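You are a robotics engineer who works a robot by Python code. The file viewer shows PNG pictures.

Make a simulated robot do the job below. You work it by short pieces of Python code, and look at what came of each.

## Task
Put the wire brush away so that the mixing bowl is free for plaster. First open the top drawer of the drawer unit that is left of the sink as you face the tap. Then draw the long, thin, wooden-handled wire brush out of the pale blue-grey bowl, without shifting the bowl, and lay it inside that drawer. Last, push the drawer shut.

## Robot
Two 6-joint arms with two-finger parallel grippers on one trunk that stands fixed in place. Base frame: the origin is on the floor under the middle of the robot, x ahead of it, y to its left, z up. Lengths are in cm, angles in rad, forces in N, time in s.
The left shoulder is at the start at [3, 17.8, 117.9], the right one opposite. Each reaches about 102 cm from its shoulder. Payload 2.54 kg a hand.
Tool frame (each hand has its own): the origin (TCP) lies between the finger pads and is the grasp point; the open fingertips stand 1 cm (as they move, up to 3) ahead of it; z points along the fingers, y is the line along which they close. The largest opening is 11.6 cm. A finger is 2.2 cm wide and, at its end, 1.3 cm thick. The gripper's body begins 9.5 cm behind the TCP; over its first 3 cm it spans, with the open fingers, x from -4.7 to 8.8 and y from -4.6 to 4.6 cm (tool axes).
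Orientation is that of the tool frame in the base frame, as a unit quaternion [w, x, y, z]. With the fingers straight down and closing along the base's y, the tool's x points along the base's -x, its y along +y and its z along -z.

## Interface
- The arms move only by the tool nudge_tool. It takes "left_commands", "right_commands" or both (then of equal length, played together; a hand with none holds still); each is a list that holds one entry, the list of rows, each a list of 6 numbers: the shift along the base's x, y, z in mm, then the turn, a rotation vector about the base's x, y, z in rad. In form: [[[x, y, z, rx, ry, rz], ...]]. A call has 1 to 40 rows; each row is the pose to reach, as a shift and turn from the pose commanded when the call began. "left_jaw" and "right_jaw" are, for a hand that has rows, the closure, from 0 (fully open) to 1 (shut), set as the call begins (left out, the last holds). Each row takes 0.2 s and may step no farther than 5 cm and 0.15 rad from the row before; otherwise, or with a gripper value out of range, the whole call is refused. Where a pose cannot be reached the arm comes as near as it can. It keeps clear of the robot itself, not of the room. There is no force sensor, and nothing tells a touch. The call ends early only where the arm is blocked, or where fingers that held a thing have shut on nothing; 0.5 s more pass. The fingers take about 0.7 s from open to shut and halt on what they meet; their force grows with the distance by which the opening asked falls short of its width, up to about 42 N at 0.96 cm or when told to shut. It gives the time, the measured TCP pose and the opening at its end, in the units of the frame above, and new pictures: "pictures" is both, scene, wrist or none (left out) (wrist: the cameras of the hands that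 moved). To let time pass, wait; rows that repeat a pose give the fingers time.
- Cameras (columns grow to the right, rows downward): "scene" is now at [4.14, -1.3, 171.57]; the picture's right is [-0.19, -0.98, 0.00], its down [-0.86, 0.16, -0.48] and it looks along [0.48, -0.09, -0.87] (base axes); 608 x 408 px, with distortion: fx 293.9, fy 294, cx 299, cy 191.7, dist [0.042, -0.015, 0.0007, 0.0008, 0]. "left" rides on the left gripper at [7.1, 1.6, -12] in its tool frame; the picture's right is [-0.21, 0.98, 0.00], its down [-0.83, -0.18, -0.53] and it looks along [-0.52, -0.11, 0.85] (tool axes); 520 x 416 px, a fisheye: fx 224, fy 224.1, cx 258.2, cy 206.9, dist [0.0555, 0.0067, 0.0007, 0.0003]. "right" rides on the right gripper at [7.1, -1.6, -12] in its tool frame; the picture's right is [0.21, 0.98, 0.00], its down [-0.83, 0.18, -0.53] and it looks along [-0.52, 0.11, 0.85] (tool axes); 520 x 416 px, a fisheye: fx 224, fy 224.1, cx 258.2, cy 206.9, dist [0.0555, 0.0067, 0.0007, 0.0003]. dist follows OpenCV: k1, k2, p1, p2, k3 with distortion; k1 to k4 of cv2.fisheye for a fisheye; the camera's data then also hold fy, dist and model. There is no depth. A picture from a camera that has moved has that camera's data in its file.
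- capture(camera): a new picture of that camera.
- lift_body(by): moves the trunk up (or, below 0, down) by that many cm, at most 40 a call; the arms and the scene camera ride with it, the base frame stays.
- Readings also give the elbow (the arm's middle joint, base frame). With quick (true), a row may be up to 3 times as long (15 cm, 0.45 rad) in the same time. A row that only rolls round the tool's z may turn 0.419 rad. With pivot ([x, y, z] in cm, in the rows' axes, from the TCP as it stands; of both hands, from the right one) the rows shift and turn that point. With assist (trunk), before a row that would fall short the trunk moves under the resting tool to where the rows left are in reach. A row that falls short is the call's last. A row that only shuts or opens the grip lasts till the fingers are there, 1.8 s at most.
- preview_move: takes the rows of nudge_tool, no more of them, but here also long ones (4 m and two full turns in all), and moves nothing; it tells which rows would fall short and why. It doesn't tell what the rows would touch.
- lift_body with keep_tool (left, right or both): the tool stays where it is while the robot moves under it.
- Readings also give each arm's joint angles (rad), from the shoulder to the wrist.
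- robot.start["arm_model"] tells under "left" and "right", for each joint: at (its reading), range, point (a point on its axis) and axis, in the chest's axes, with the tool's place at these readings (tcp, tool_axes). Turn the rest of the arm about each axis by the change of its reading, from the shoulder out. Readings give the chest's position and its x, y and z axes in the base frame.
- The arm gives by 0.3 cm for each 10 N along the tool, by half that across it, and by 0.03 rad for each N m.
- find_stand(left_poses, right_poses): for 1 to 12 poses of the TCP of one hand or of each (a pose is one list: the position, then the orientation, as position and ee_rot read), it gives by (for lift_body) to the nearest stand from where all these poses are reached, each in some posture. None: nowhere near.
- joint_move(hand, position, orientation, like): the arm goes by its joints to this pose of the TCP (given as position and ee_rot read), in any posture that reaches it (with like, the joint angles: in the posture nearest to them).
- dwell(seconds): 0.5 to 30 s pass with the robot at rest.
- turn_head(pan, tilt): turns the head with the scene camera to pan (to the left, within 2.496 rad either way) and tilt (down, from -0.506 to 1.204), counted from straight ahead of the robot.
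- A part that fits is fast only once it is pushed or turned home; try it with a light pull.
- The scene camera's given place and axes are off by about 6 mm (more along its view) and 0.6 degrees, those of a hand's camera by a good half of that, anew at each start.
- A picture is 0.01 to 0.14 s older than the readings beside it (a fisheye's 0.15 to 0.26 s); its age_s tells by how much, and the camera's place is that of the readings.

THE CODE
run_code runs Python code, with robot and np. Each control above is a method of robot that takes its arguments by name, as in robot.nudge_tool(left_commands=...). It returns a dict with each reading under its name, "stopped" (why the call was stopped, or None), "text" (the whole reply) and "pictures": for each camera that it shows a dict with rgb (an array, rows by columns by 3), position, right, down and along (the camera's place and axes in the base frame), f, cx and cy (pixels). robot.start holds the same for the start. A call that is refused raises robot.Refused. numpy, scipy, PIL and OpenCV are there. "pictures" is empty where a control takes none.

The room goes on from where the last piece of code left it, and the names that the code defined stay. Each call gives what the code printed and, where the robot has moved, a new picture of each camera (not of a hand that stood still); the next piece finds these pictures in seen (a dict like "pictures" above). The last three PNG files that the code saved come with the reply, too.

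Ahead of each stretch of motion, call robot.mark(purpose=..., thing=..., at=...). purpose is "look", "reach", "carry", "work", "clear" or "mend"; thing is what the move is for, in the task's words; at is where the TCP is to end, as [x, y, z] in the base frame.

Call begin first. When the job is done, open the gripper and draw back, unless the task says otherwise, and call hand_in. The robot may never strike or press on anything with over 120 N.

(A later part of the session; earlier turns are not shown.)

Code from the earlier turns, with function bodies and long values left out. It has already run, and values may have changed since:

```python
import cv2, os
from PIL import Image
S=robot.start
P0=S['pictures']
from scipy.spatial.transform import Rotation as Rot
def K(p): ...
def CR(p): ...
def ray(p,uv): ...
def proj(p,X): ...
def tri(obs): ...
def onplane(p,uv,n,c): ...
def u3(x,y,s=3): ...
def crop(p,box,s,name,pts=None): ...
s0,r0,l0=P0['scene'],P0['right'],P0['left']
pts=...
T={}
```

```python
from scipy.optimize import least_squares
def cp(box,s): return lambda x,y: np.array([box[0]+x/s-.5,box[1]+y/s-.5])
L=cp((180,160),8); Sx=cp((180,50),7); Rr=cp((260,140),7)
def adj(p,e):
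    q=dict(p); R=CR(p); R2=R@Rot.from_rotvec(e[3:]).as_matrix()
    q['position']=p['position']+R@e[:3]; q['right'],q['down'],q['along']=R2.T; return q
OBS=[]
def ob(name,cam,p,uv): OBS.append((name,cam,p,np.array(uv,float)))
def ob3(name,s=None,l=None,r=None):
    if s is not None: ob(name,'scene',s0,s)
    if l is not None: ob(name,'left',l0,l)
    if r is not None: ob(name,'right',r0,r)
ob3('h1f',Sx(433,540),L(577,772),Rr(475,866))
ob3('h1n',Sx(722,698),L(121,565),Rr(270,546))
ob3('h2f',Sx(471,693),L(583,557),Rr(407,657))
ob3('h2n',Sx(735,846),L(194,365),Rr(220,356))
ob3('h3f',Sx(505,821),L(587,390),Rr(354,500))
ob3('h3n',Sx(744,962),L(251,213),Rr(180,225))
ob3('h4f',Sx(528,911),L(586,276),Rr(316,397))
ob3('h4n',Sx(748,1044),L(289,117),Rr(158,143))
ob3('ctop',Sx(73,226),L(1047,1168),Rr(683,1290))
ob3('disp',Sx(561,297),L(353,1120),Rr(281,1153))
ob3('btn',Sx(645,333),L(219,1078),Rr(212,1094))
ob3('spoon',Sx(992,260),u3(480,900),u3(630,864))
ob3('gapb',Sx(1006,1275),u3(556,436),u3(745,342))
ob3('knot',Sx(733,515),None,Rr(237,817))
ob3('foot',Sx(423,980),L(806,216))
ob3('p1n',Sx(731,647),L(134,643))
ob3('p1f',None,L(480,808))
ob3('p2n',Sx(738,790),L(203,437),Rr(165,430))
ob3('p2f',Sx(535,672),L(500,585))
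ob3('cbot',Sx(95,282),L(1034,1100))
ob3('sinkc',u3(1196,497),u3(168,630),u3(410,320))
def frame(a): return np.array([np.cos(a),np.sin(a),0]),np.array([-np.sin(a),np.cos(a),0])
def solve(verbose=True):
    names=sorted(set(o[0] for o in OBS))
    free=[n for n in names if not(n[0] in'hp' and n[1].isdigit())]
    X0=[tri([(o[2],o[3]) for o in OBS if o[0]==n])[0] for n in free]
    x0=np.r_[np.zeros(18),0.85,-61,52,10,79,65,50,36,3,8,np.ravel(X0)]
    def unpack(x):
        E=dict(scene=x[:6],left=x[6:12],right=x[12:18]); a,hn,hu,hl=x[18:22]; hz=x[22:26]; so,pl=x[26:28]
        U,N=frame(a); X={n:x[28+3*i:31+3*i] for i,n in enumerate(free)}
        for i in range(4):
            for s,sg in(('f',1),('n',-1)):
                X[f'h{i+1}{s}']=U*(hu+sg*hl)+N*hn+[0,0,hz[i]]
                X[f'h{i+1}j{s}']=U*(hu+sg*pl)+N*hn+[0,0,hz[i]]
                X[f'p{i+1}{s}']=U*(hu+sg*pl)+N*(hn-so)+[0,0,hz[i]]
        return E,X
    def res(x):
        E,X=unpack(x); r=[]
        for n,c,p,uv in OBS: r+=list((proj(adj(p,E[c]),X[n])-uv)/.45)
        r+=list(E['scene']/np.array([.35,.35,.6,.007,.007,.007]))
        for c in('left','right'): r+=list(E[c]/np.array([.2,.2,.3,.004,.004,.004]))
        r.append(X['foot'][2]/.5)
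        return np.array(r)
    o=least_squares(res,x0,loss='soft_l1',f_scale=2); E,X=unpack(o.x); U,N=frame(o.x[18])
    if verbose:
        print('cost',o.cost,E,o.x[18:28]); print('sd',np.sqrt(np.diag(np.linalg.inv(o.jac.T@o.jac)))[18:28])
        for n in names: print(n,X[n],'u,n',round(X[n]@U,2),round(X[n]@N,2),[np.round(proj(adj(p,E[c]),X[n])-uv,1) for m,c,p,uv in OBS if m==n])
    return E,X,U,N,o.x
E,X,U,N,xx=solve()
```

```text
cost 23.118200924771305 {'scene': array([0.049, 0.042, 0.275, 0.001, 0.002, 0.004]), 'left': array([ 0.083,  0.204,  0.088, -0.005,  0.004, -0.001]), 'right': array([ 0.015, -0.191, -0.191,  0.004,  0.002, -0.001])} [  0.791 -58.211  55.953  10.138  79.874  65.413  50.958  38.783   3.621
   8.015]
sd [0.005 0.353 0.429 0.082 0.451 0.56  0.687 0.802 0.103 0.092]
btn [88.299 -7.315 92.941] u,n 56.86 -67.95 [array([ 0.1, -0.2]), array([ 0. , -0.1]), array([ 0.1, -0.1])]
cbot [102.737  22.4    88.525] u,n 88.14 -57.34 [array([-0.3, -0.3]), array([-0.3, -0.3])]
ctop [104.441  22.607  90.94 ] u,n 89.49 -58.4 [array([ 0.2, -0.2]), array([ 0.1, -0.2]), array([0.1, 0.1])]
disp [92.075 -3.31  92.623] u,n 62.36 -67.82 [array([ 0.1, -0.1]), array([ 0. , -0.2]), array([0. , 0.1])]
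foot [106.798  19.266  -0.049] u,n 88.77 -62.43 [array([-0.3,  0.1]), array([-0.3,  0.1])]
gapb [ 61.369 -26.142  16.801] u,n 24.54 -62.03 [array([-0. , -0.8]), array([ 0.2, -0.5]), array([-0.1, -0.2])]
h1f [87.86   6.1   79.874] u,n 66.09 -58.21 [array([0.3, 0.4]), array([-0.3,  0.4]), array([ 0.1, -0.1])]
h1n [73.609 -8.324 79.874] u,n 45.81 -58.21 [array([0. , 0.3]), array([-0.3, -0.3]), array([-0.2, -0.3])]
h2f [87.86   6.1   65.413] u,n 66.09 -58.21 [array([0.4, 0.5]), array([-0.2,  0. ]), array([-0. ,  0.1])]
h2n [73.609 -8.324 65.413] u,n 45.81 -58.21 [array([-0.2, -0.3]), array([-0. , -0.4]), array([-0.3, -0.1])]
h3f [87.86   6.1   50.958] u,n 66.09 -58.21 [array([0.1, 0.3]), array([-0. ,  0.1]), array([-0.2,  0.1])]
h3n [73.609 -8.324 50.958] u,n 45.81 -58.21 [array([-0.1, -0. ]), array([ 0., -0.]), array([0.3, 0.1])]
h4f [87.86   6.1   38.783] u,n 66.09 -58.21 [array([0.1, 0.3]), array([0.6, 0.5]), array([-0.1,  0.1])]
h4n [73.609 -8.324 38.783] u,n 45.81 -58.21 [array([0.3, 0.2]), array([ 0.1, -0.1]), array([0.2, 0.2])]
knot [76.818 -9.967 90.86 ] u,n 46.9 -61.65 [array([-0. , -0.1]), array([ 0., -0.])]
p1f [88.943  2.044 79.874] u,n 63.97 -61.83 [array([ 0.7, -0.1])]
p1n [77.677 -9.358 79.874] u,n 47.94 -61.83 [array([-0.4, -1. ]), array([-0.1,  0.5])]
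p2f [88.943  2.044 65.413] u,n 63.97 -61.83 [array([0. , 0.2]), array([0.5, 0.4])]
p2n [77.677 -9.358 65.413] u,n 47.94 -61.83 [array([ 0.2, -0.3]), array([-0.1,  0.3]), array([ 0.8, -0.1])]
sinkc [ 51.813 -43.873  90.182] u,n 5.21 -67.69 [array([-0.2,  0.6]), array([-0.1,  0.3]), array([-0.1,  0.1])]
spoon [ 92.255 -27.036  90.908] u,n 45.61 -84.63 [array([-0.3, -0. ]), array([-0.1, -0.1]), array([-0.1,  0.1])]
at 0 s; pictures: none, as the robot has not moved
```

```python
sa,la,ra=adj(s0,E['scene']),adj(l0,E['left']),adj(r0,E['right'])
A_=cp((30,220),9);B_=cp((340,80),12);C_=cp((70,150),7)
rim=[(la,A_(*q)) for q in[(290,300),(350,318),(400,348),(490,430),(535,510),(520,560),(470,568),(340,508)]]+\
[(sa,B_(*q)) for q in[(312,400),(330,480),(470,578),(570,596),(680,570),(750,500),(768,420),(740,340),(680,285),(335,335)]]+\
[(ra,C_(*q)) for q in[(320,213),(390,225),(230,240),(172,330),(180,430),(215,500),(620,435),(636,520),(600,620),(510,655)]]
def rr(x): return [np.linalg.norm(onplane(p,uv,[0,0,1],x[2])[:2]-x[:2])-x[3] for p,uv in rim]
o=least_squares(rr,[68,-36,98,7]); bowl=o.x; print('bowl',bowl,np.round(o.fun,2), bowl[:3]@U,bowl[:3]@N)
def lineplane(p,a,b):
    o,d1=ray(p,a);_,d2=ray(p,b); n=np.cross(d1,d2); n/=np.linalg.norm(n); return n,n@o
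n1,c1=lineplane(sa,B_(498,565),B_(583,290))
for nm,q in [('low',A_(440,390)),('mid',A_(416,550)),('brist0',A_(409,595)),('top',A_(388,742))]:
    Pq=onplane(la,q,n1,c1); print(nm,Pq,Pq@U,Pq@N,proj(ra,Pq),proj(sa,Pq))
print('jug base',onplane(ra,C_(500,900),[0,0,1],90.9))
print('scrub',onplane(ra,u3(690,667),[0,0,1],94))
for q in [(900,660),(720,430),(560,240)]:
    pass
for q in [(700,310),(1000,475),(1200,585),(1600,805)]:
    Pq=onplane(sa,u3(*q),[0,0,1],90.9); print('edge',Pq@U,Pq@N)
def W(u,n,z): return U*u+N*n+np.array([0,0,z])
def quat(R): q=Rot.from_matrix(R).as_quat(); return [q[3],q[0],q[1],q[2]]
def Rq(q): return Rot.from_quat([q[1],q[2],q[3],q[0]]).as_matrix()
Z=np.array([0,0,1.])
def Rhandle(t):
    z=-N*np.cos(t)-Z*np.sin(t); x=-U; return np.array([x,np.cross(z,x),z]).T
for t in (0,0.2,0.35,0.5):
    print(t,robot.find_stand(left_poses=[list(W(56,n,79.9))+quat(Rhandle(t)) for n in(-58,-45,-30,-25)])['text'])
```

```text
bowl [ 67.086 -41.995  98.805   6.177] [ 0.04  0.08 -0.02 -0.17 -0.19 -0.17 -0.13 -0.15 -0.1   0.14  0.14  0.24
  0.14 -0.05  0.06  0.36  0.49 -0.21 -0.19 -0.21 -0.23 -0.18 -0.13 -0.13
  0.04  0.12  0.3   0.11] 17.278178780350927 -77.23719182024847
low [ 68.243 -43.077  95.084] 17.321906055480056 -78.82092227838375 [129.762 206.119] [383.384 118.953]
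mid [ 72.197 -45.32   98.691] 18.50556430996565 -83.20997076760005 [112.368 233.112] [388.713 101.727]
brist0 [ 73.278 -45.929  99.776] 18.831863023456965 -84.40663318090091 [107.625 240.807] [390.266  96.718]
top [ 76.84  -47.934 103.416] 19.90939554833399 -88.34985609034148 [ 92.714 266.158] [395.541  79.726]
jug base [ 94.268 -45.593  90.9  ]
scrub [ 68.298 -24.863  94.   ]
edge 68.39022160349433 -58.9647940681914
edge 24.499075534363435 -58.10706802713544
edge 0.3010002673704991 -57.527532064042305
edge -38.325772007797305 -56.4710257547266
0 by: None
0.2 by: None
0.35 by: None
0.5 by: -20.0
at 0 s; pictures: scene
```

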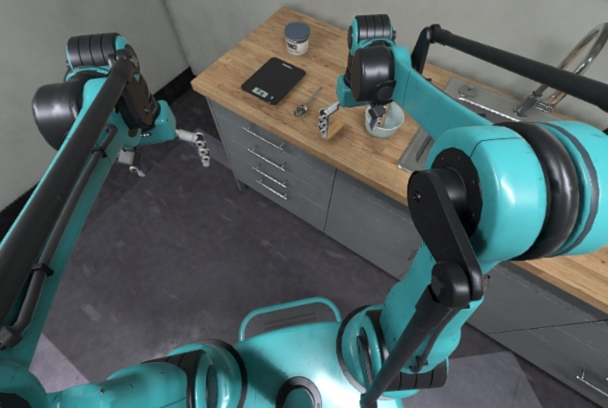

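```python
L1=np.hypot(35.49-.14,2.06-2.72); L2=np.hypot(33.58-2.06,27-35.49); print(L1,L2)
def ik(hand,pos,R,shz=117.9,flip=False):
    sg=1 if hand=='left' else -1
    sh=np.array([3.05,17.8*sg-.09,shz]); w=np.array(pos)-R[:,2]*24.5; d=w-sh
    yaw=np.arctan2(d[1],d[0]); r=np.hypot(d[0],d[1])-10; h=d[2]; D=np.hypot(r,h)
    if D>L1+L2: return None
    ph=np.arctan2(r,h); a=np.arccos((L1**2+D*D-L2**2)/(2*L1*D)); b=np.arccos((L2**2+D*D-L1**2)/(2*L2*D))
    Rl=Rot.from_euler('z',-yaw).as_matrix()@R
    R0=np.array([[0,0,1],[0,1,0],[-1,0,0.]]) # tool at j5=0
    e=Rot.from_matrix(Rl@R0.T).as_euler('XYX')
    j4,j5,j6=-e[0],e[1],-e[2]
    if flip: j4=(j4+2*np.pi)%(2*np.pi)-np.pi; j6=(j6+2*np.pi)%(2*np.pi)-np.pi; j5=-j5
    return np.array([yaw*sg,ph-a,0,ph+b,j4*sg,j5,j6])
for h in('left','right'): print(ik(h,S[h+'_position'],Rq(S[h+'_ee_rot'])),S[h+'_joint angles'])
for shz in(96,100,104,108):
  for t in(0.2,.35,.5,.6):
    print(shz,t,[ik('left',W(56,n,79.9),Rhandle(t),shz)[[1,3,4,5]].round(2) for n in(-58,-45,-35,-30)])
# counter edge with subpixel picks
crop(r0,(110,0,290,210),6,'a.png'); crop(s0,(440,230,608,408),7,'b.png'); crop(l0,(0,40,200,260),6,'c.png')
```

```text
35.35616070785967 32.643383709413456
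[-0.002 -0.004  0.     1.845  0.     1.573 -0.   ] [-0.003, -0.016, 0.0, 1.836, 0.0, 1.569, 0.003]
[ 0.116  0.278  0.     2.007 -0.     1.573  0.116] [0.117, 0.269, 0.0, 2.002, 0.0, 1.569, -0.117]
96 0.2 [array([1.12, 2.53, 1.28, 0.77]), array([1.  , 2.76, 1.32, 0.94]), array([0.95, 2.91, 1.35, 1.11]), array([0.94, 2.96, 1.36, 1.2 ])]
96 0.35 [array([1.05, 2.46, 1.07, 0.8 ]), array([0.91, 2.69, 1.14, 0.95]), array([0.85, 2.82, 1.18, 1.11]), array([0.83, 2.88, 1.19, 1.2 ])]
96 0.5 [array([1.  , 2.37, 0.88, 0.85]), array([0.84, 2.6 , 0.96, 0.98]), array([0.76, 2.73, 1.01, 1.12]), array([0.74, 2.78, 1.03, 1.2 ])]
96 0.6 [array([0.98, 2.31, 0.76, 0.89]), array([0.8 , 2.53, 0.84, 1.01]), array([0.72, 2.66, 0.9 , 1.13]), array([0.68, 2.71, 0.92, 1.2 ])]
100 0.2 [array([1.21, 2.58, 1.28, 0.77]), array([1.11, 2.83, 1.32, 0.94]), array([1.07, 2.98, 1.35, 1.11]), array([1.06, 3.03, 1.36, 1.2 ])]
100 0.35 [array([1.14, 2.52, 1.07, 0.8 ]), array([1.02, 2.76, 1.14, 0.95]), array([0.97, 2.9 , 1.18, 1.11]), array([0.96, 2.96, 1.19, 1.2 ])]
100 0.5 [array([1.08, 2.44, 0.88, 0.85]), array([0.94, 2.67, 0.96, 0.98]), array([0.88, 2.82, 1.01, 1.12]), array([0.86, 2.88, 1.03, 1.2 ])]
100 0.6 [array([1.06, 2.38, 0.76, 0.89]), array([0.9 , 2.61, 0.84, 1.01]), array([0.83, 2.76, 0.9 , 1.13]), array([0.8 , 2.81, 0.92, 1.2 ])]
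104 0.2 [array([1.31, 2.62, 1.28, 0.77]), array([1.22, 2.87, 1.32, 0.94]), array([1.19, 3.03, 1.35, 1.11]), array([1.18, 3.09, 1.36, 1.2 ])]
104 0.35 [array([1.24, 2.56, 1.07, 0.8 ]), array([1.13, 2.82, 1.14, 0.95]), array([1.09, 2.97, 1.18, 1.11]), array([1.08, 3.03, 1.19, 1.2 ])]
104 0.5 [array([1.17, 2.49, 0.88, 0.85]), array([1.05, 2.74, 0.96, 0.98]), array([0.99, 2.89, 1.01, 1.12]), array([0.98, 2.96, 1.03, 1.2 ])]
104 0.6 [array([1.14, 2.44, 0.76, 0.89]), array([1.  , 2.69, 0.84, 1.01]), array([0.94, 2.84, 0.9 , 1.13]), array([0.92, 2.9 , 0.92, 1.2 ])]
108 0.2 [array([1.42, 2.64, 1.28, 0.77]), array([1.33, 2.91, 1.32, 0.94]), array([1.3 , 3.07, 1.35, 1.11]), array([1.3 , 3.13, 1.36, 1.2 ])]
108 0.35 [array([1.34, 2.6 , 1.07, 0.8 ]), array([1.23, 2.86, 1.14, 0.95]), array([1.2 , 3.02, 1.18, 1.11]), array([1.2 , 3.09, 1.19, 1.2 ])]
108 0.5 [array([1.27, 2.54, 0.88, 0.85]), array([1.15, 2.8 , 0.96, 0.98]), array([1.11, 2.96, 1.01, 1.12]), array([1.1 , 3.02, 1.03, 1.2 ])]
108 0.6 [array([1.24, 2.48, 0.76, 0.89]), array([1.11, 2.75, 0.84, 1.01]), array([1.05, 2.91, 0.9 , 1.13]), array([1.04, 2.98, 0.92, 1.2 ])]
at 0 s; pictures: a.png, b.png, c.png
```

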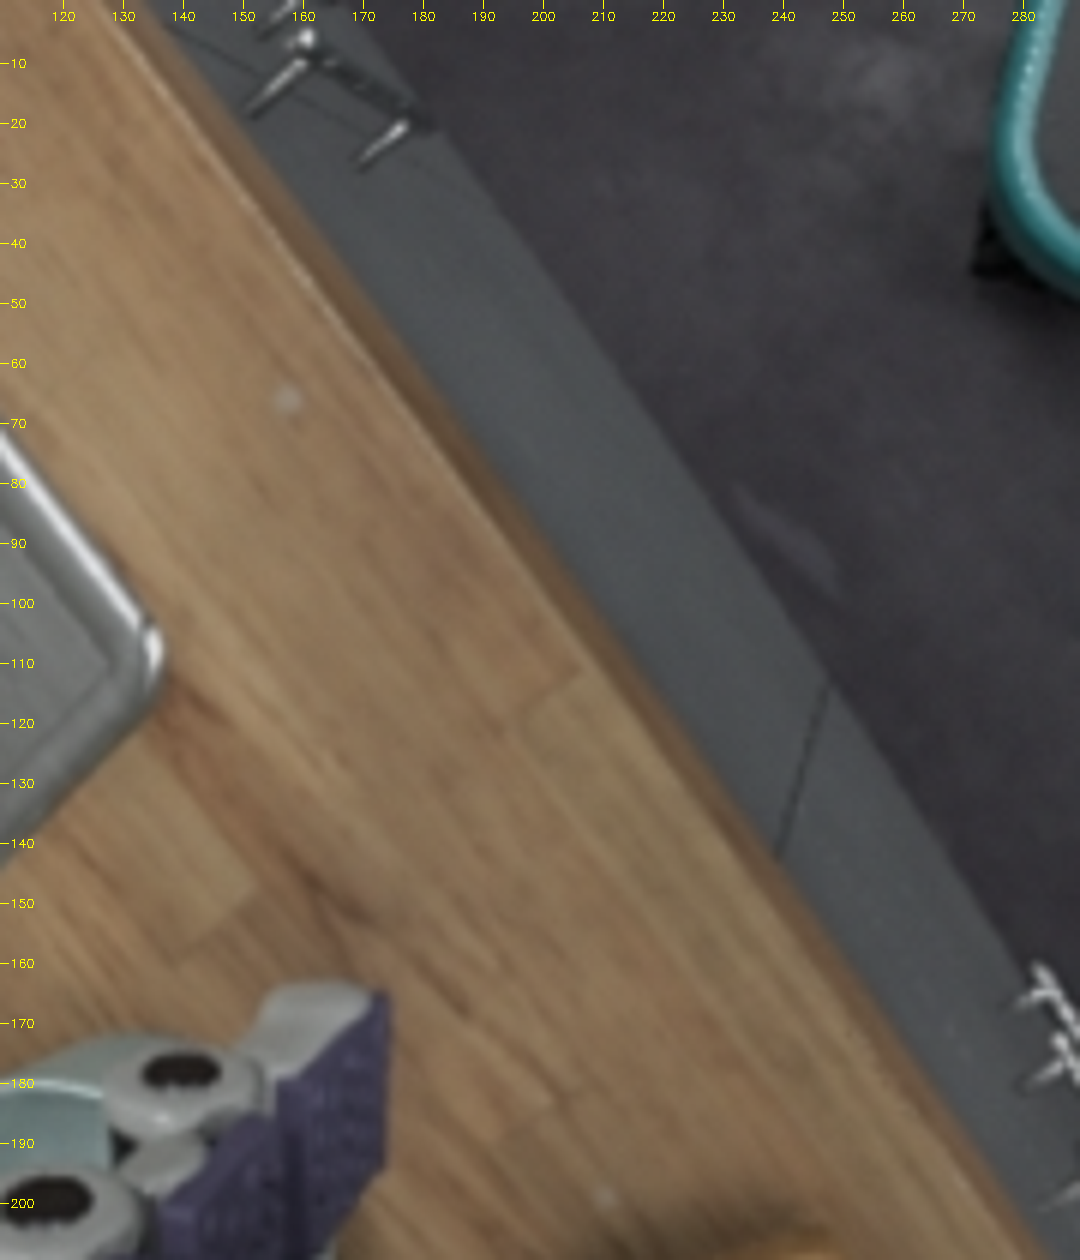

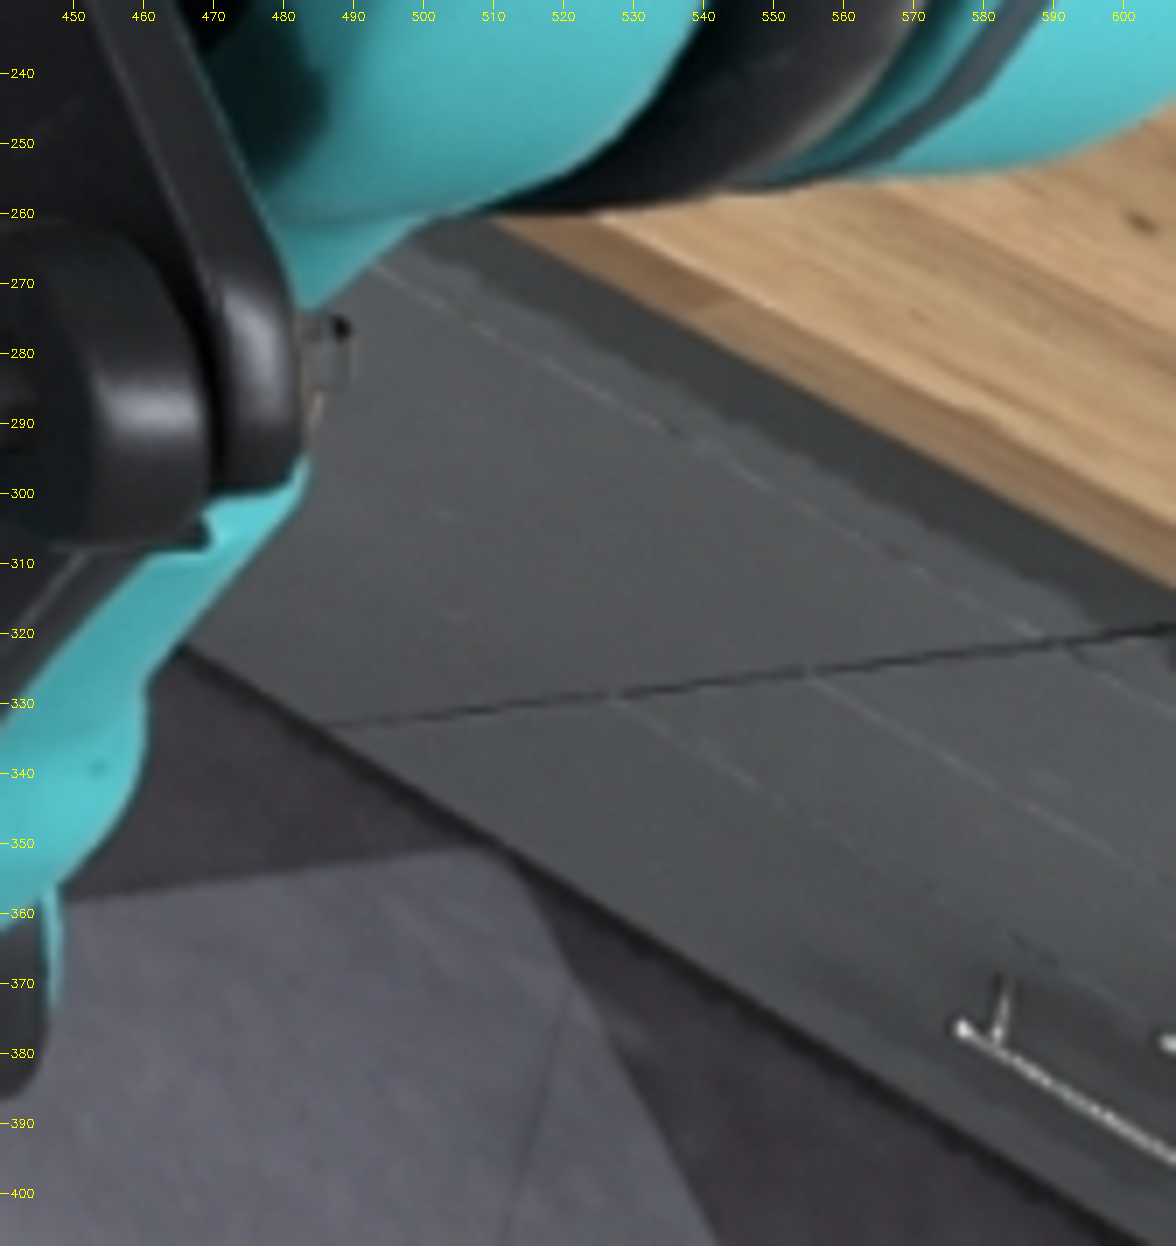

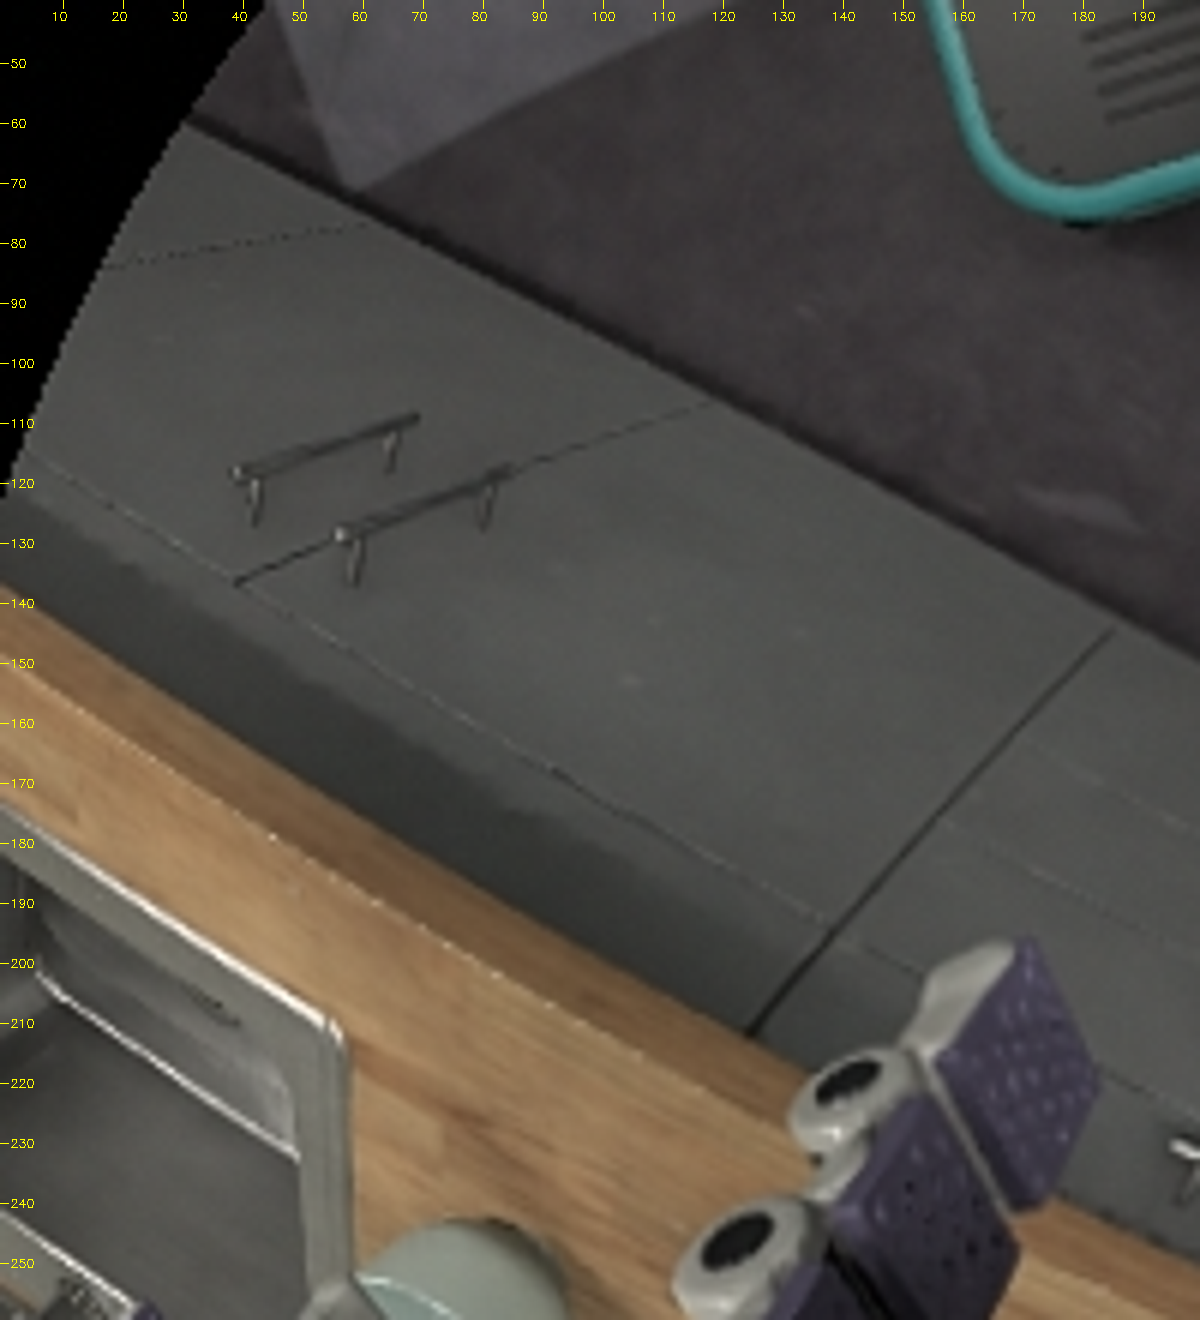

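```python
Ra=cp((110,0),6);Sb=cp((440,230),7);Lc=cp((0,40),6)
LINES=[]
def ln(name,cam,p,uvs):
    for uv in uvs: LINES.append((name,cam,p,np.array(uv,float)))
ln('top','right',r0,[Ra(130,48),Ra(305,282),Ra(400,408),Ra(500,540)])
ln('bot','right',r0,[Ra(250,127),Ra(778,858),Ra(1040,1250)])
ln('door','right',r0,[Ra(832,684),Ra(441,131)])
ln('top','scene',s0,[Sb(600,217),Sb(1176,535)])
ln('bot','scene',s0,[Sb(495,225),Sb(1176,595),Sx(1097,826),Sx(95,282)])
ln('door','scene',s0,[Sb(182,650),Sb(320,733),Sb(1122,1244),Sx(1006,1277),Sx(408,908)])
ln('top','left',l0,[Lc(80,708),Lc(273,837),Lc(497,974),Lc(640,1055),L(1047,1168)])
ln('bot','left',l0,[Lc(0,586),Lc(746,1038),L(1034,1100),L(200,745)])
ln('door','left',l0,[Lc(186,125),Lc(716,401),Lc(1117,626),L(806,297)])
ob3('gap2',Sb(318,730),Lc(380,222))
ob3('dh_top',None,Lc(341,535),Ra(305,38))
ob3('dh_post',None,Lc(485,530),Ra(358,170))
ob3('spot',u3(1191,557),Lc(292,887),Ra(287,400))
ob3('lightc',Sb(513,870),Lc(340,180)) if False else None
def solve(verbose=True):
    names=sorted(set(o[0] for o in OBS))
    free=[n for n in names if not(n[0] in'hp' and n[1].isdigit())]
    X0=[tri([(o[2],o[3]) for o in OBS if o[0]==n])[0] for n in free]
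    x0=np.r_[np.zeros(18),0.79,-58,56,10,79,65,50,38,3,8,-58,91,87,17,np.ravel(X0)]
    def unpack(x):
        E=dict(scene=x[:6],left=x[6:12],right=x[12:18]); a,hn,hu,hl=x[18:22]; hz=x[22:26]; so,pl=x[26:28]
        U,N=frame(a); X={n:x[32+3*i:35+3*i] for i,n in enumerate(free)}
        for i in range(4):
            for s,sg in(('f',1),('n',-1)):
                X[f'h{i+1}{s}']=U*(hu+sg*hl)+N*hn+[0,0,hz[i]]
                X[f'h{i+1}j{s}']=U*(hu+sg*pl)+N*hn+[0,0,hz[i]]
                X[f'p{i+1}{s}']=U*(hu+sg*pl)+N*(hn-so)+[0,0,hz[i]]
        Ls=dict(top=(x[28],x[29]),bot=(x[28],x[30]),door=(hn-so,x[31]),bar=(hn,hz[0]))
        return E,X,Ls,U,N
    def res(x):
        E,X,Ls,U,N=unpack(x); r=[]; c_={}
        def ad(p,c):
            if id(p) not in c_: c_[id(p)]=adj(p,E[c])
            return c_[id(p)]
        for n,c,p,uv in OBS: r+=list((proj(ad(p,c),X[n])-uv)/.45)
        for n,c,p,uv in LINES:
            o,d=ray(ad(p,c),uv); m=np.cross(N*Ls[n][0]+Z*Ls[n][1]-o,U); r.append(d@m/np.linalg.norm(m)*p['f']/.45)
        r+=list(E['scene']/np.array([.35,.35,.6,.007,.007,.007]))
        for c in('left','right'): r+=list(E[c]/np.array([.2,.2,.3,.004,.004,.004]))
        r.append(X['foot'][2]/.5)
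        return np.array(r)
    o=least_squares(res,x0,loss='soft_l1',f_scale=2,max_nfev=30); E,X,Ls,U,N=unpack(o.x)
    if verbose:
        print('cost',o.cost,len(o.fun),E,o.x[18:32]); print('sd',np.sqrt(np.diag(np.linalg.inv(o.jac.T@o.jac)))[18:32])
        for n in names: print(n,X[n],'u,n',round(X[n]@U,2),round(X[n]@N,2),[np.round(proj(adj(p,E[c]),X[n])-uv,1) for m,c,p,uv in OBS if m==n])
        print(np.round(o.fun[2*len(OBS):2*len(OBS)+len(LINES)]*.45,1))
    return E,X,U,N,o.x
E,X,U,N,xx=solve()
```

```text
cost 44.86548512456662 182 {'scene': array([ 0.138, -0.2  ,  0.356, -0.001,  0.001,  0.003]), 'left': array([ 0.124,  0.138,  0.084, -0.005,  0.004, -0.002]), 'right': array([ 0.016, -0.229, -0.224,  0.004,  0.002,  0.001])} [  0.783 -57.81   56.481  10.171  79.734  65.239  50.756  38.555   3.678
   8.031 -58.061  90.678  86.614  15.428]
sd [0.003 0.295 0.351 0.08  0.439 0.543 0.665 0.776 0.099 0.088 0.252 0.365
 0.393 1.092]
btn [88.44  -7.318 92.799] u,n 57.49 -67.6 [array([ 0.1, -0.2]), array([ 0., -0.]), array([ 0.1, -0.1])]
cbot [102.978  22.496  88.256] u,n 88.83 -56.74 [array([-0.4, -0.3]), array([-0.3, -0.3])]
ctop [104.668  22.693  90.744] u,n 90.17 -57.79 [array([ 0.1, -0.3]), array([ 0. , -0.1]), array([ 0.1, -0.1])]
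dh_post [ 32.994 -54.654  53.129] u,n -15.2 -62.01 [array([-0.2, -0.2]), array([0. , 0.2])]
dh_top [ 30.015 -51.791  68.081] u,n -15.29 -57.88 [array([-0.1, -0.1]), array([0. , 0.1])]
disp [92.238 -3.302 92.47 ] u,n 63.02 -67.44 [array([ 0.1, -0.2]), array([ 0. , -0.1]), array([0.1, 0. ])]
foot [106.658  19.294  -0.052] u,n 89.18 -61.6 [array([-0.3,  0.1]), array([-0.3,  0.1])]
gap2 [ -2.409 -90.157  13.504] u,n -65.33 -62.17 [array([-0.2,  0.3]), array([-0.1,  0.4])]
gapb [ 61.239 -26.089  17.036] u,n 24.97 -61.7 [array([-0.1, -0.8]), array([ 0.2, -0.6]), array([-0.2, -0.2])]
h1f [88.02   6.084 79.734] u,n 66.65 -57.81 [array([0.4, 0.3]), array([-0.4,  0.6]), array([-0.1, -0.1])]
h1n [73.607 -8.273 79.734] u,n 46.31 -57.81 [array([-0.1,  0.6]), array([-0.1, -0.4]), array([-0.1, -0.5])]
h2f [88.02   6.084 65.239] u,n 66.65 -57.81 [array([0.5, 0.4]), array([-0.2,  0.2]), array([-0.3,  0.2])]
h2n [73.607 -8.273 65.239] u,n 46.31 -57.81 [array([-0.3,  0. ]), array([ 0.1, -0.6]), array([-0.2, -0.2])]
h3f [88.02   6.084 50.756] u,n 66.65 -57.81 [array([0.2, 0.1]), array([-0. ,  0.3]), array([-0.4,  0.2])]
h3n [73.607 -8.273 50.756] u,n 46.31 -57.81 [array([-0.2,  0.2]), array([ 0.2, -0.2]), array([0.4, 0. ])]
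h4f [88.02   6.084 38.555] u,n 66.65 -57.81 [array([0.2, 0.2]), array([0.6, 0.7]), array([-0.3,  0.2])]
h4n [73.607 -8.273 38.555] u,n 46.31 -57.81 [array([0.2, 0.4]), array([ 0.3, -0.3]), array([0.2, 0.2])]
knot [76.887 -9.97  90.762] u,n 47.43 -61.33 [array([0., 0.]), array([-0.,  0.])]
p1f [89.099  1.967 79.734] u,n 64.51 -61.49 [array([0.5, 0.1])]
p1n [77.72  -9.369 79.734] u,n 48.45 -61.49 [array([-0.3, -0.8]), array([-0.2,  0.4])]
p2f [89.099  1.967 65.239] u,n 64.51 -61.49 [array([0.2, 0.1]), array([0.3, 0.6])]
p2n [77.72  -9.369 65.239] u,n 48.45 -61.49 [array([ 0.2, -0.2]), array([-0. ,  0.3]), array([ 0.7, -0.1])]
sinkc [ 51.719 -43.799  90.274] u,n 5.73 -67.53 [array([-0.1,  1.1]), array([-0.4,  0.1]), array([-0. ,  0.3])]
spoon [ 92.45  -27.112  90.712] u,n 46.36 -84.45 [array([-0.1,  0. ]), array([-0. , -0.2]), array([-0.1,  0.2])]
spot [ 44.89  -40.554  90.504] u,n 3.18 -60.41 [array([-0.5, -0.1]), array([0.3, 0.2]), array([-0.3, -0.3])]
[ 0.2  0.5  0.4  0.1 -1.3 -0.8  0.4  0.5  0.4  0.1 -0.8  0.1 -0.  -0.
 -0.6 -0.3  0.1 -0.5  0.5 -0.1 -0.3 -0.   0.1  0.  -0.2  0.4  0.1  0.8
 -0.1 -0.3 -0.2  0.7 -0.3]
at 0 s; pictures: none, as the robot has not moved
```

```python
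print(ik('right',S['right_position'],Rq(S['right_ee_rot']),97))
robot.mark(purpose='reach',thing='top drawer handle',at=[44.3,17.6,99.0])
st=robot.lift_body(by=-21,keep_tool='right'); print(st['text'])
```

```text
[ 0.116  0.208  0.     1.369 -0.     1.573  0.116]
clock: 3.7
left_position: [44.22, 17.68, 98.9]
left_ee_rot: [-0.001, 0.001, 1.0, 0.0]
left_grip_width: 11.61
left_joint angles: [-0.003, -0.016, 0.0, 1.834, 0.0, 1.571, 0.002]
left_elbow: [2.53, 17.98, 132.0]
right_position: [51.98, -23.58, 113.67]
right_ee_rot: [-0.001, 0.0, 1.0, 0.0]
right_grip_width: 11.58
right_joint angles: [0.117, 0.204, 0.0, 1.356, 0.0, 1.571, -0.115]
right_elbow: [9.91, -18.4, 131.36]
trunk travel left (down, up): [-1.7, 52.3]
chest position: [0.17, -0.09, 96.59]
chest axes: [[1.0, 0.0, -0.0023], [0.0, 1.0, 0.0001], [0.0023, -0.0001, 1.0]]
head pan, tilt: [-0.187, 1.063]
at 4 s; pictures: scene, left
```

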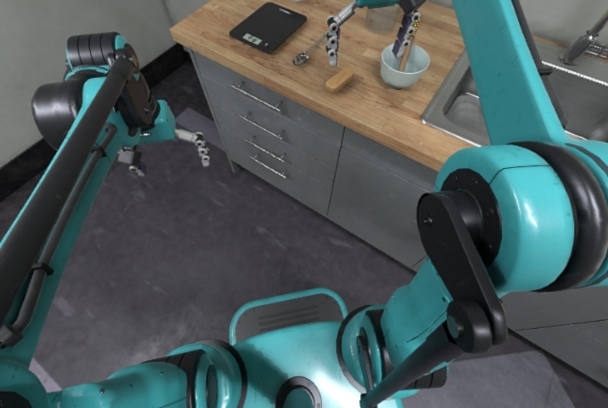

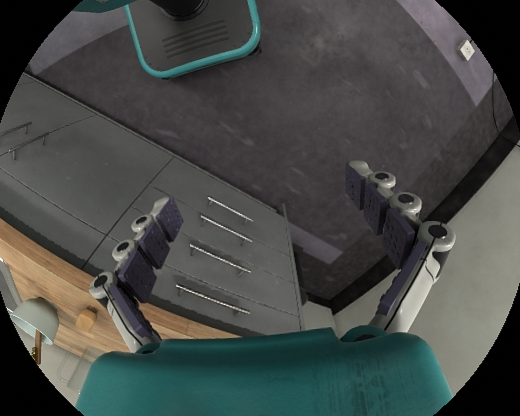

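```python
s1,l1=seen['scene'],seen['left']
hp=[X[k] for k in('h1f','h1n','h2f','h2n','p1n','p1f','p2n','p2f')]
crop(adj(l1,E['left']),(160,230,310,345),7,'a.png',hp)
crop(adj(s1,E['scene']),(350,0,450,100),11,'b.png')
crop(adj(l1,E['left']),(0,280,110,400),9,'c.png')
```

```text
at 4 s; pictures: a.png, b.png, c.png
```

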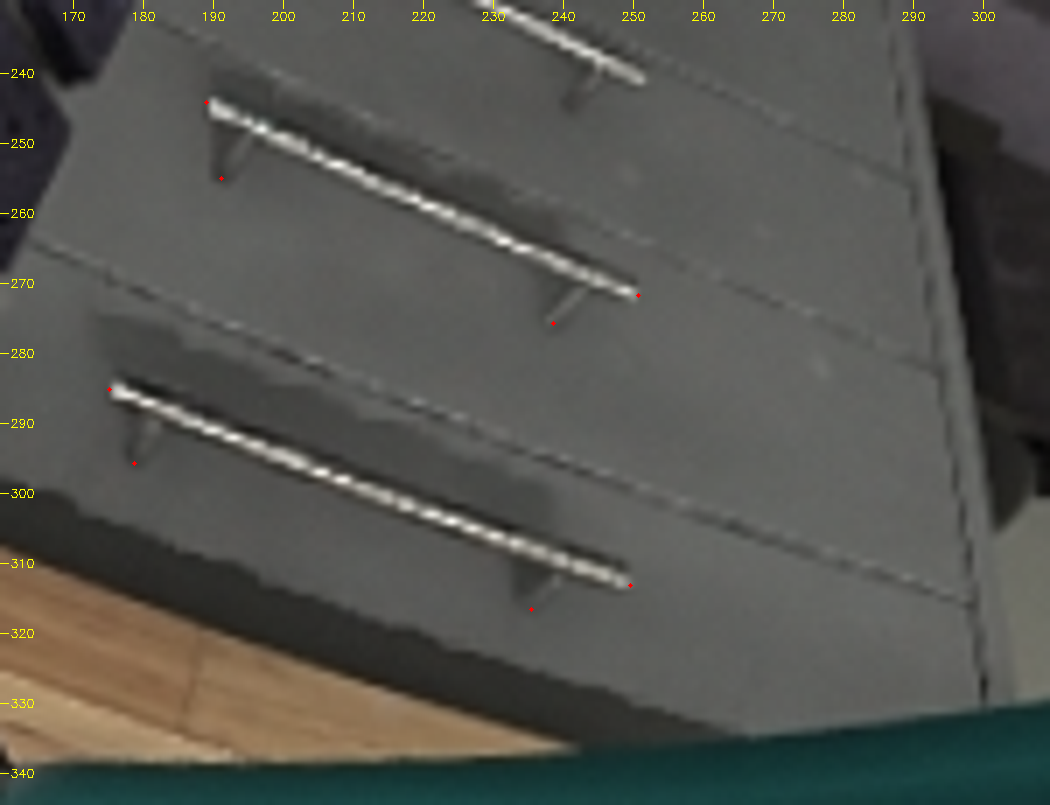

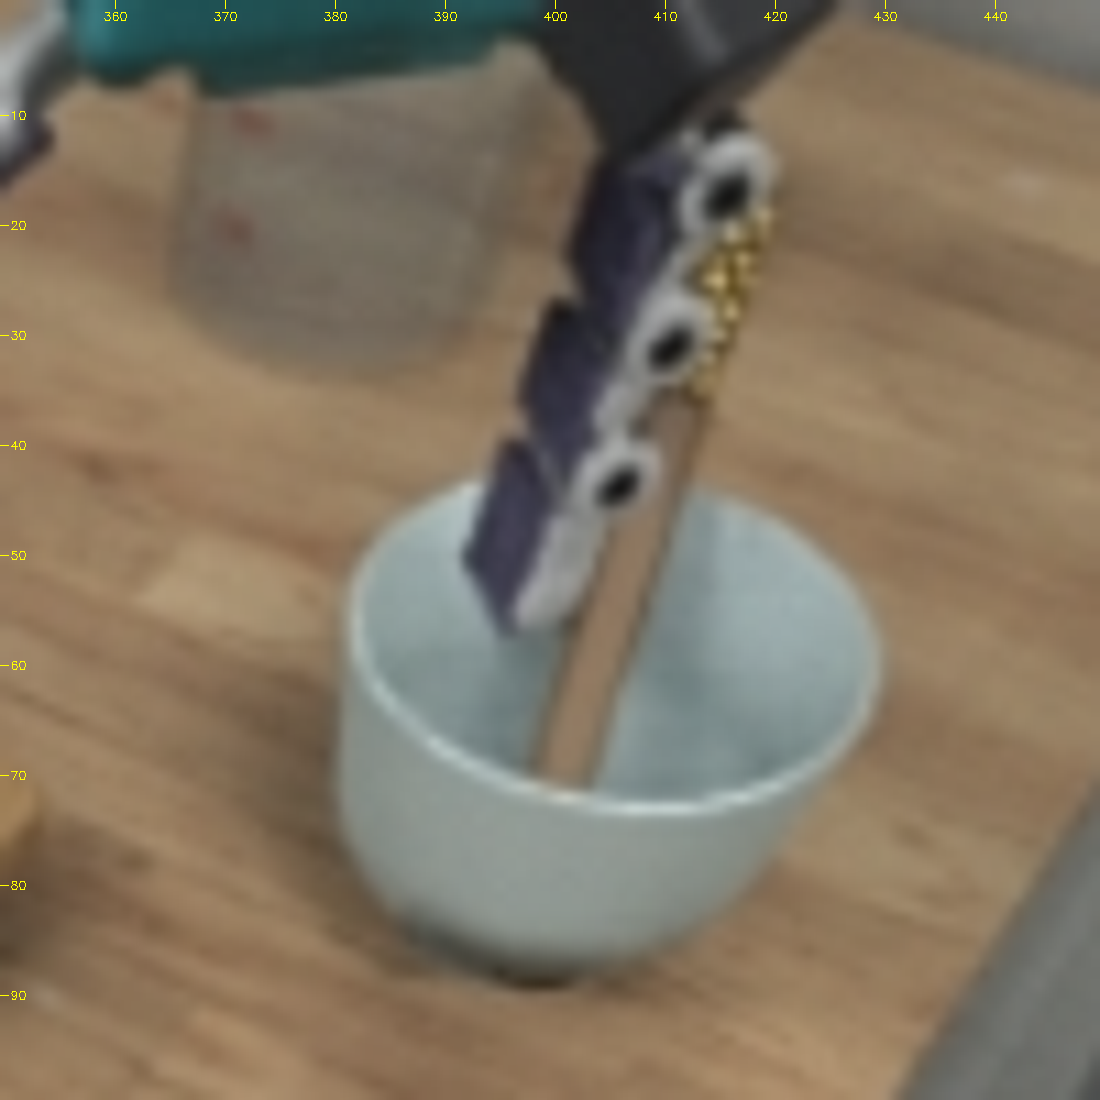

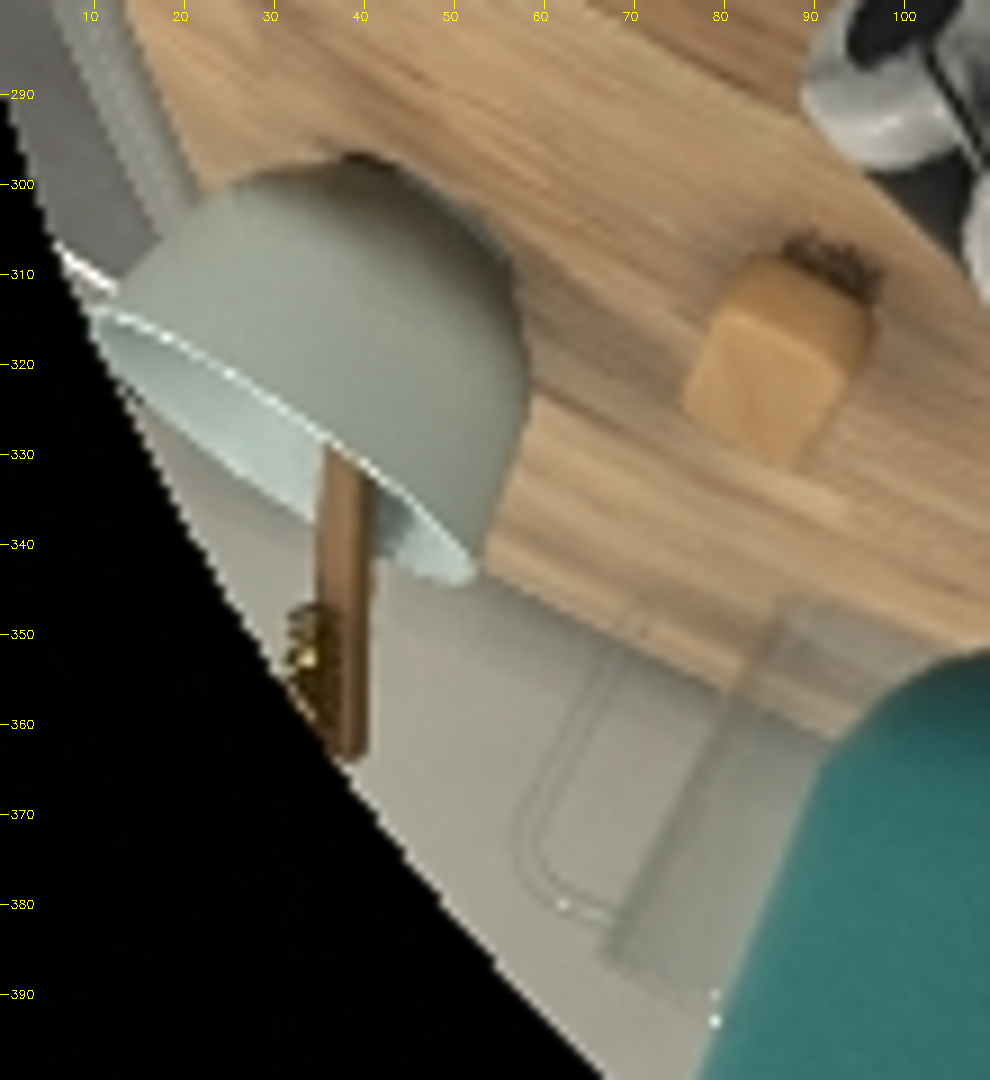

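```python
from scipy.spatial.transform import Slerp
CMD={h:(np.array(st[h+'_position']),Rq(st[h+'_ee_rot'])) for h in('left','right')}
def ease(n):
    t=np.arange(1,n+1)/n; return .5*(t*t*(3-2*t))+.5*(t**3*(10-15*t+6*t*t))*.0+.5*(.5-.5*np.cos(np.pi*t))
def path(hand,p1,R1,n,ctrl=(),rspan=(0,1)):
    p0,R0=CMD[hand]; pts=[p0]+[np.array(c) for c in ctrl]+[np.array(p1)]; sl=Slerp([0,1],Rot.from_matrix([R0,R1])); out=[]
    for s in ease(n):
        q=pts
        while len(q)>1: q=[a*(1-s)+b*s for a,b in zip(q,q[1:])]
        out.append((q[0],sl(float(np.clip((s-rspan[0])/(rspan[1]-rspan[0]),0,1))).as_matrix()))
    return out
def rows(hand,poses):
    p0,R0=CMD[hand]
    return [[[float(v) for v in np.r_[(p-p0)*10,Rot.from_matrix(R@R0.T).as_rotvec()]] for p,R in poses]]
def steps(hand,poses):
    a=[CMD[hand]]+poses
    return max(np.linalg.norm(x[0]-y[0]) for x,y in zip(a,a[1:])),max(Rot.from_matrix(x[1]@y[1].T).magnitude() for x,y in zip(a,a[1:]))
def prev(**k):
    for h,p in k.items(): print(h,'steps',steps(h,p))
    r=robot.preview_move(**{h+'_commands':rows(h,p) for h,p in k.items()}); print(r['text']); return r
def go(left=None,right=None,**k):
    global st
    a={h+'_commands':rows(h,p) for h,p in(('left',left),('right',right)) if p}
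    st=robot.nudge_tool(**a,**k); print(st['stopped']); print(st['text'])
    for h,p in(('left',left),('right',right)):
        if p:
            CMD[h]=p[-1] if not st['stopped'] else (np.array(st[h+'_position']),Rq(st[h+'_ee_rot']))
            m=np.array(st[h+'_position']); print(h,'unz',UNZ(m),'err',UNZ(m-p[-1][0]),'rot err',Rot.from_matrix(Rq(st[h+'_ee_rot'])@p[-1][1].T).as_rotvec())
    return st
def UNZ(p): return np.array([p@U,p@N,p[2]])
H=(X['h1f']+X['h1n'])/2; RH=Rhandle(0.38)
pre=H-RH[:,2]*8
pl=path('left',pre,RH,18,ctrl=[pre-RH[:,2]*10])
print([ik('left',p,R,96.8).round(2) for p,R in pl[::3]])
r=prev(left=pl)
```

```text
[array([0.  , 0.  , 0.  , 1.85, 0.01, 1.57, 0.  ]), array([0.03, 0.14, 0.  , 1.93, 0.14, 1.52, 0.04]), array([0.07, 0.36, 0.  , 2.07, 0.37, 1.41, 0.12]), array([0.09, 0.59, 0.  , 2.24, 0.64, 1.25, 0.22]), array([0.08, 0.77, 0.  , 2.4 , 0.88, 1.07, 0.29]), array([0.05, 0.88, 0.  , 2.51, 1.04, 0.93, 0.32])]
left steps (np.float64(3.562561075570336), 0.11891410628721766)
every row is in reach
at 4 s; pictures: scene
```

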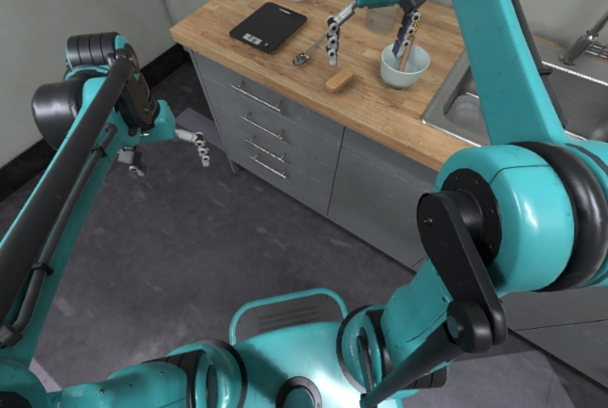

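```python
robot.mark(purpose='reach',thing='top drawer handle',at=[float(v) for v in H-RH[:,2]*1.0])
go(left=pl,left_jaw=0.66)
```

```text
None
clock: 8.5
left_position: [75.44, 4.13, 83.0]
left_ee_rot: [0.214, -0.315, 0.766, -0.517]
left_grip_width: 3.93
left_joint angles: [0.044, 0.888, 0.0, 2.532, 1.073, 0.895, 0.323]
left_elbow: [30.31, 19.15, 119.29]
right_position: [51.98, -23.59, 113.62]
right_ee_rot: [-0.001, 0.0, 1.0, 0.0]
right_grip_width: 11.58
right_joint angles: [0.117, 0.201, 0.0, 1.358, 0.0, 1.569, -0.117]
right_elbow: [9.84, -18.92, 131.55]
left joints allow a turn about the tool's z of: [3.316, -2.618]
trunk travel left (down, up): [-1.7, 52.3]
chest position: [0.25, -0.0, 96.67]
chest axes: [[1.0, 0.0, -0.0031], [0.0, 1.0, 0.0002], [0.0031, -0.0002, 1.0]]
head pan, tilt: [-0.187, 1.063]
left unz [ 56.361 -50.316  83.   ] err [-0.12   0.065  0.299] rot err [ 0.003  0.    -0.002]
at 8 s; pictures: scene, left
```

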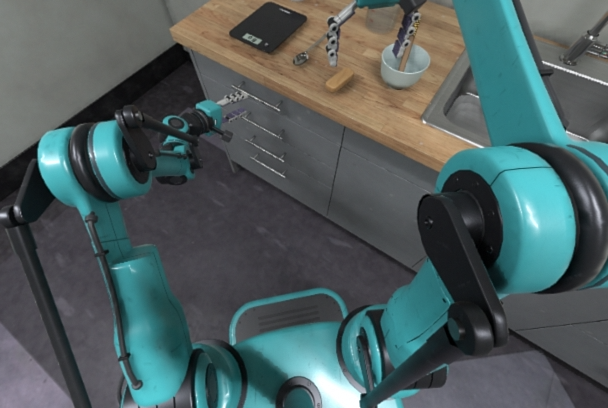

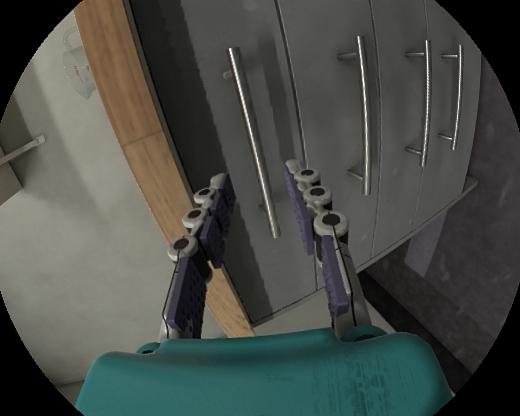

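```python
l2=seen['left']; s2=seen['scene']; l2a=adj(l2,E['left'])
pos=np.array(st['left_position']); Rl=Rq(st['left_ee_rot'])
tp=[pos+Rl@np.array([x,y,z]) for x in(1.1,) for y in(-1.96,1.96) for z in(0,1,2,3)]
crop(l2a,(190,30,390,260),6,'a.png',hp+tp)
crop(l2a,(160,140,360,300),7,'b.png',tp)
```

```text
at 8 s; pictures: a.png, b.png
```

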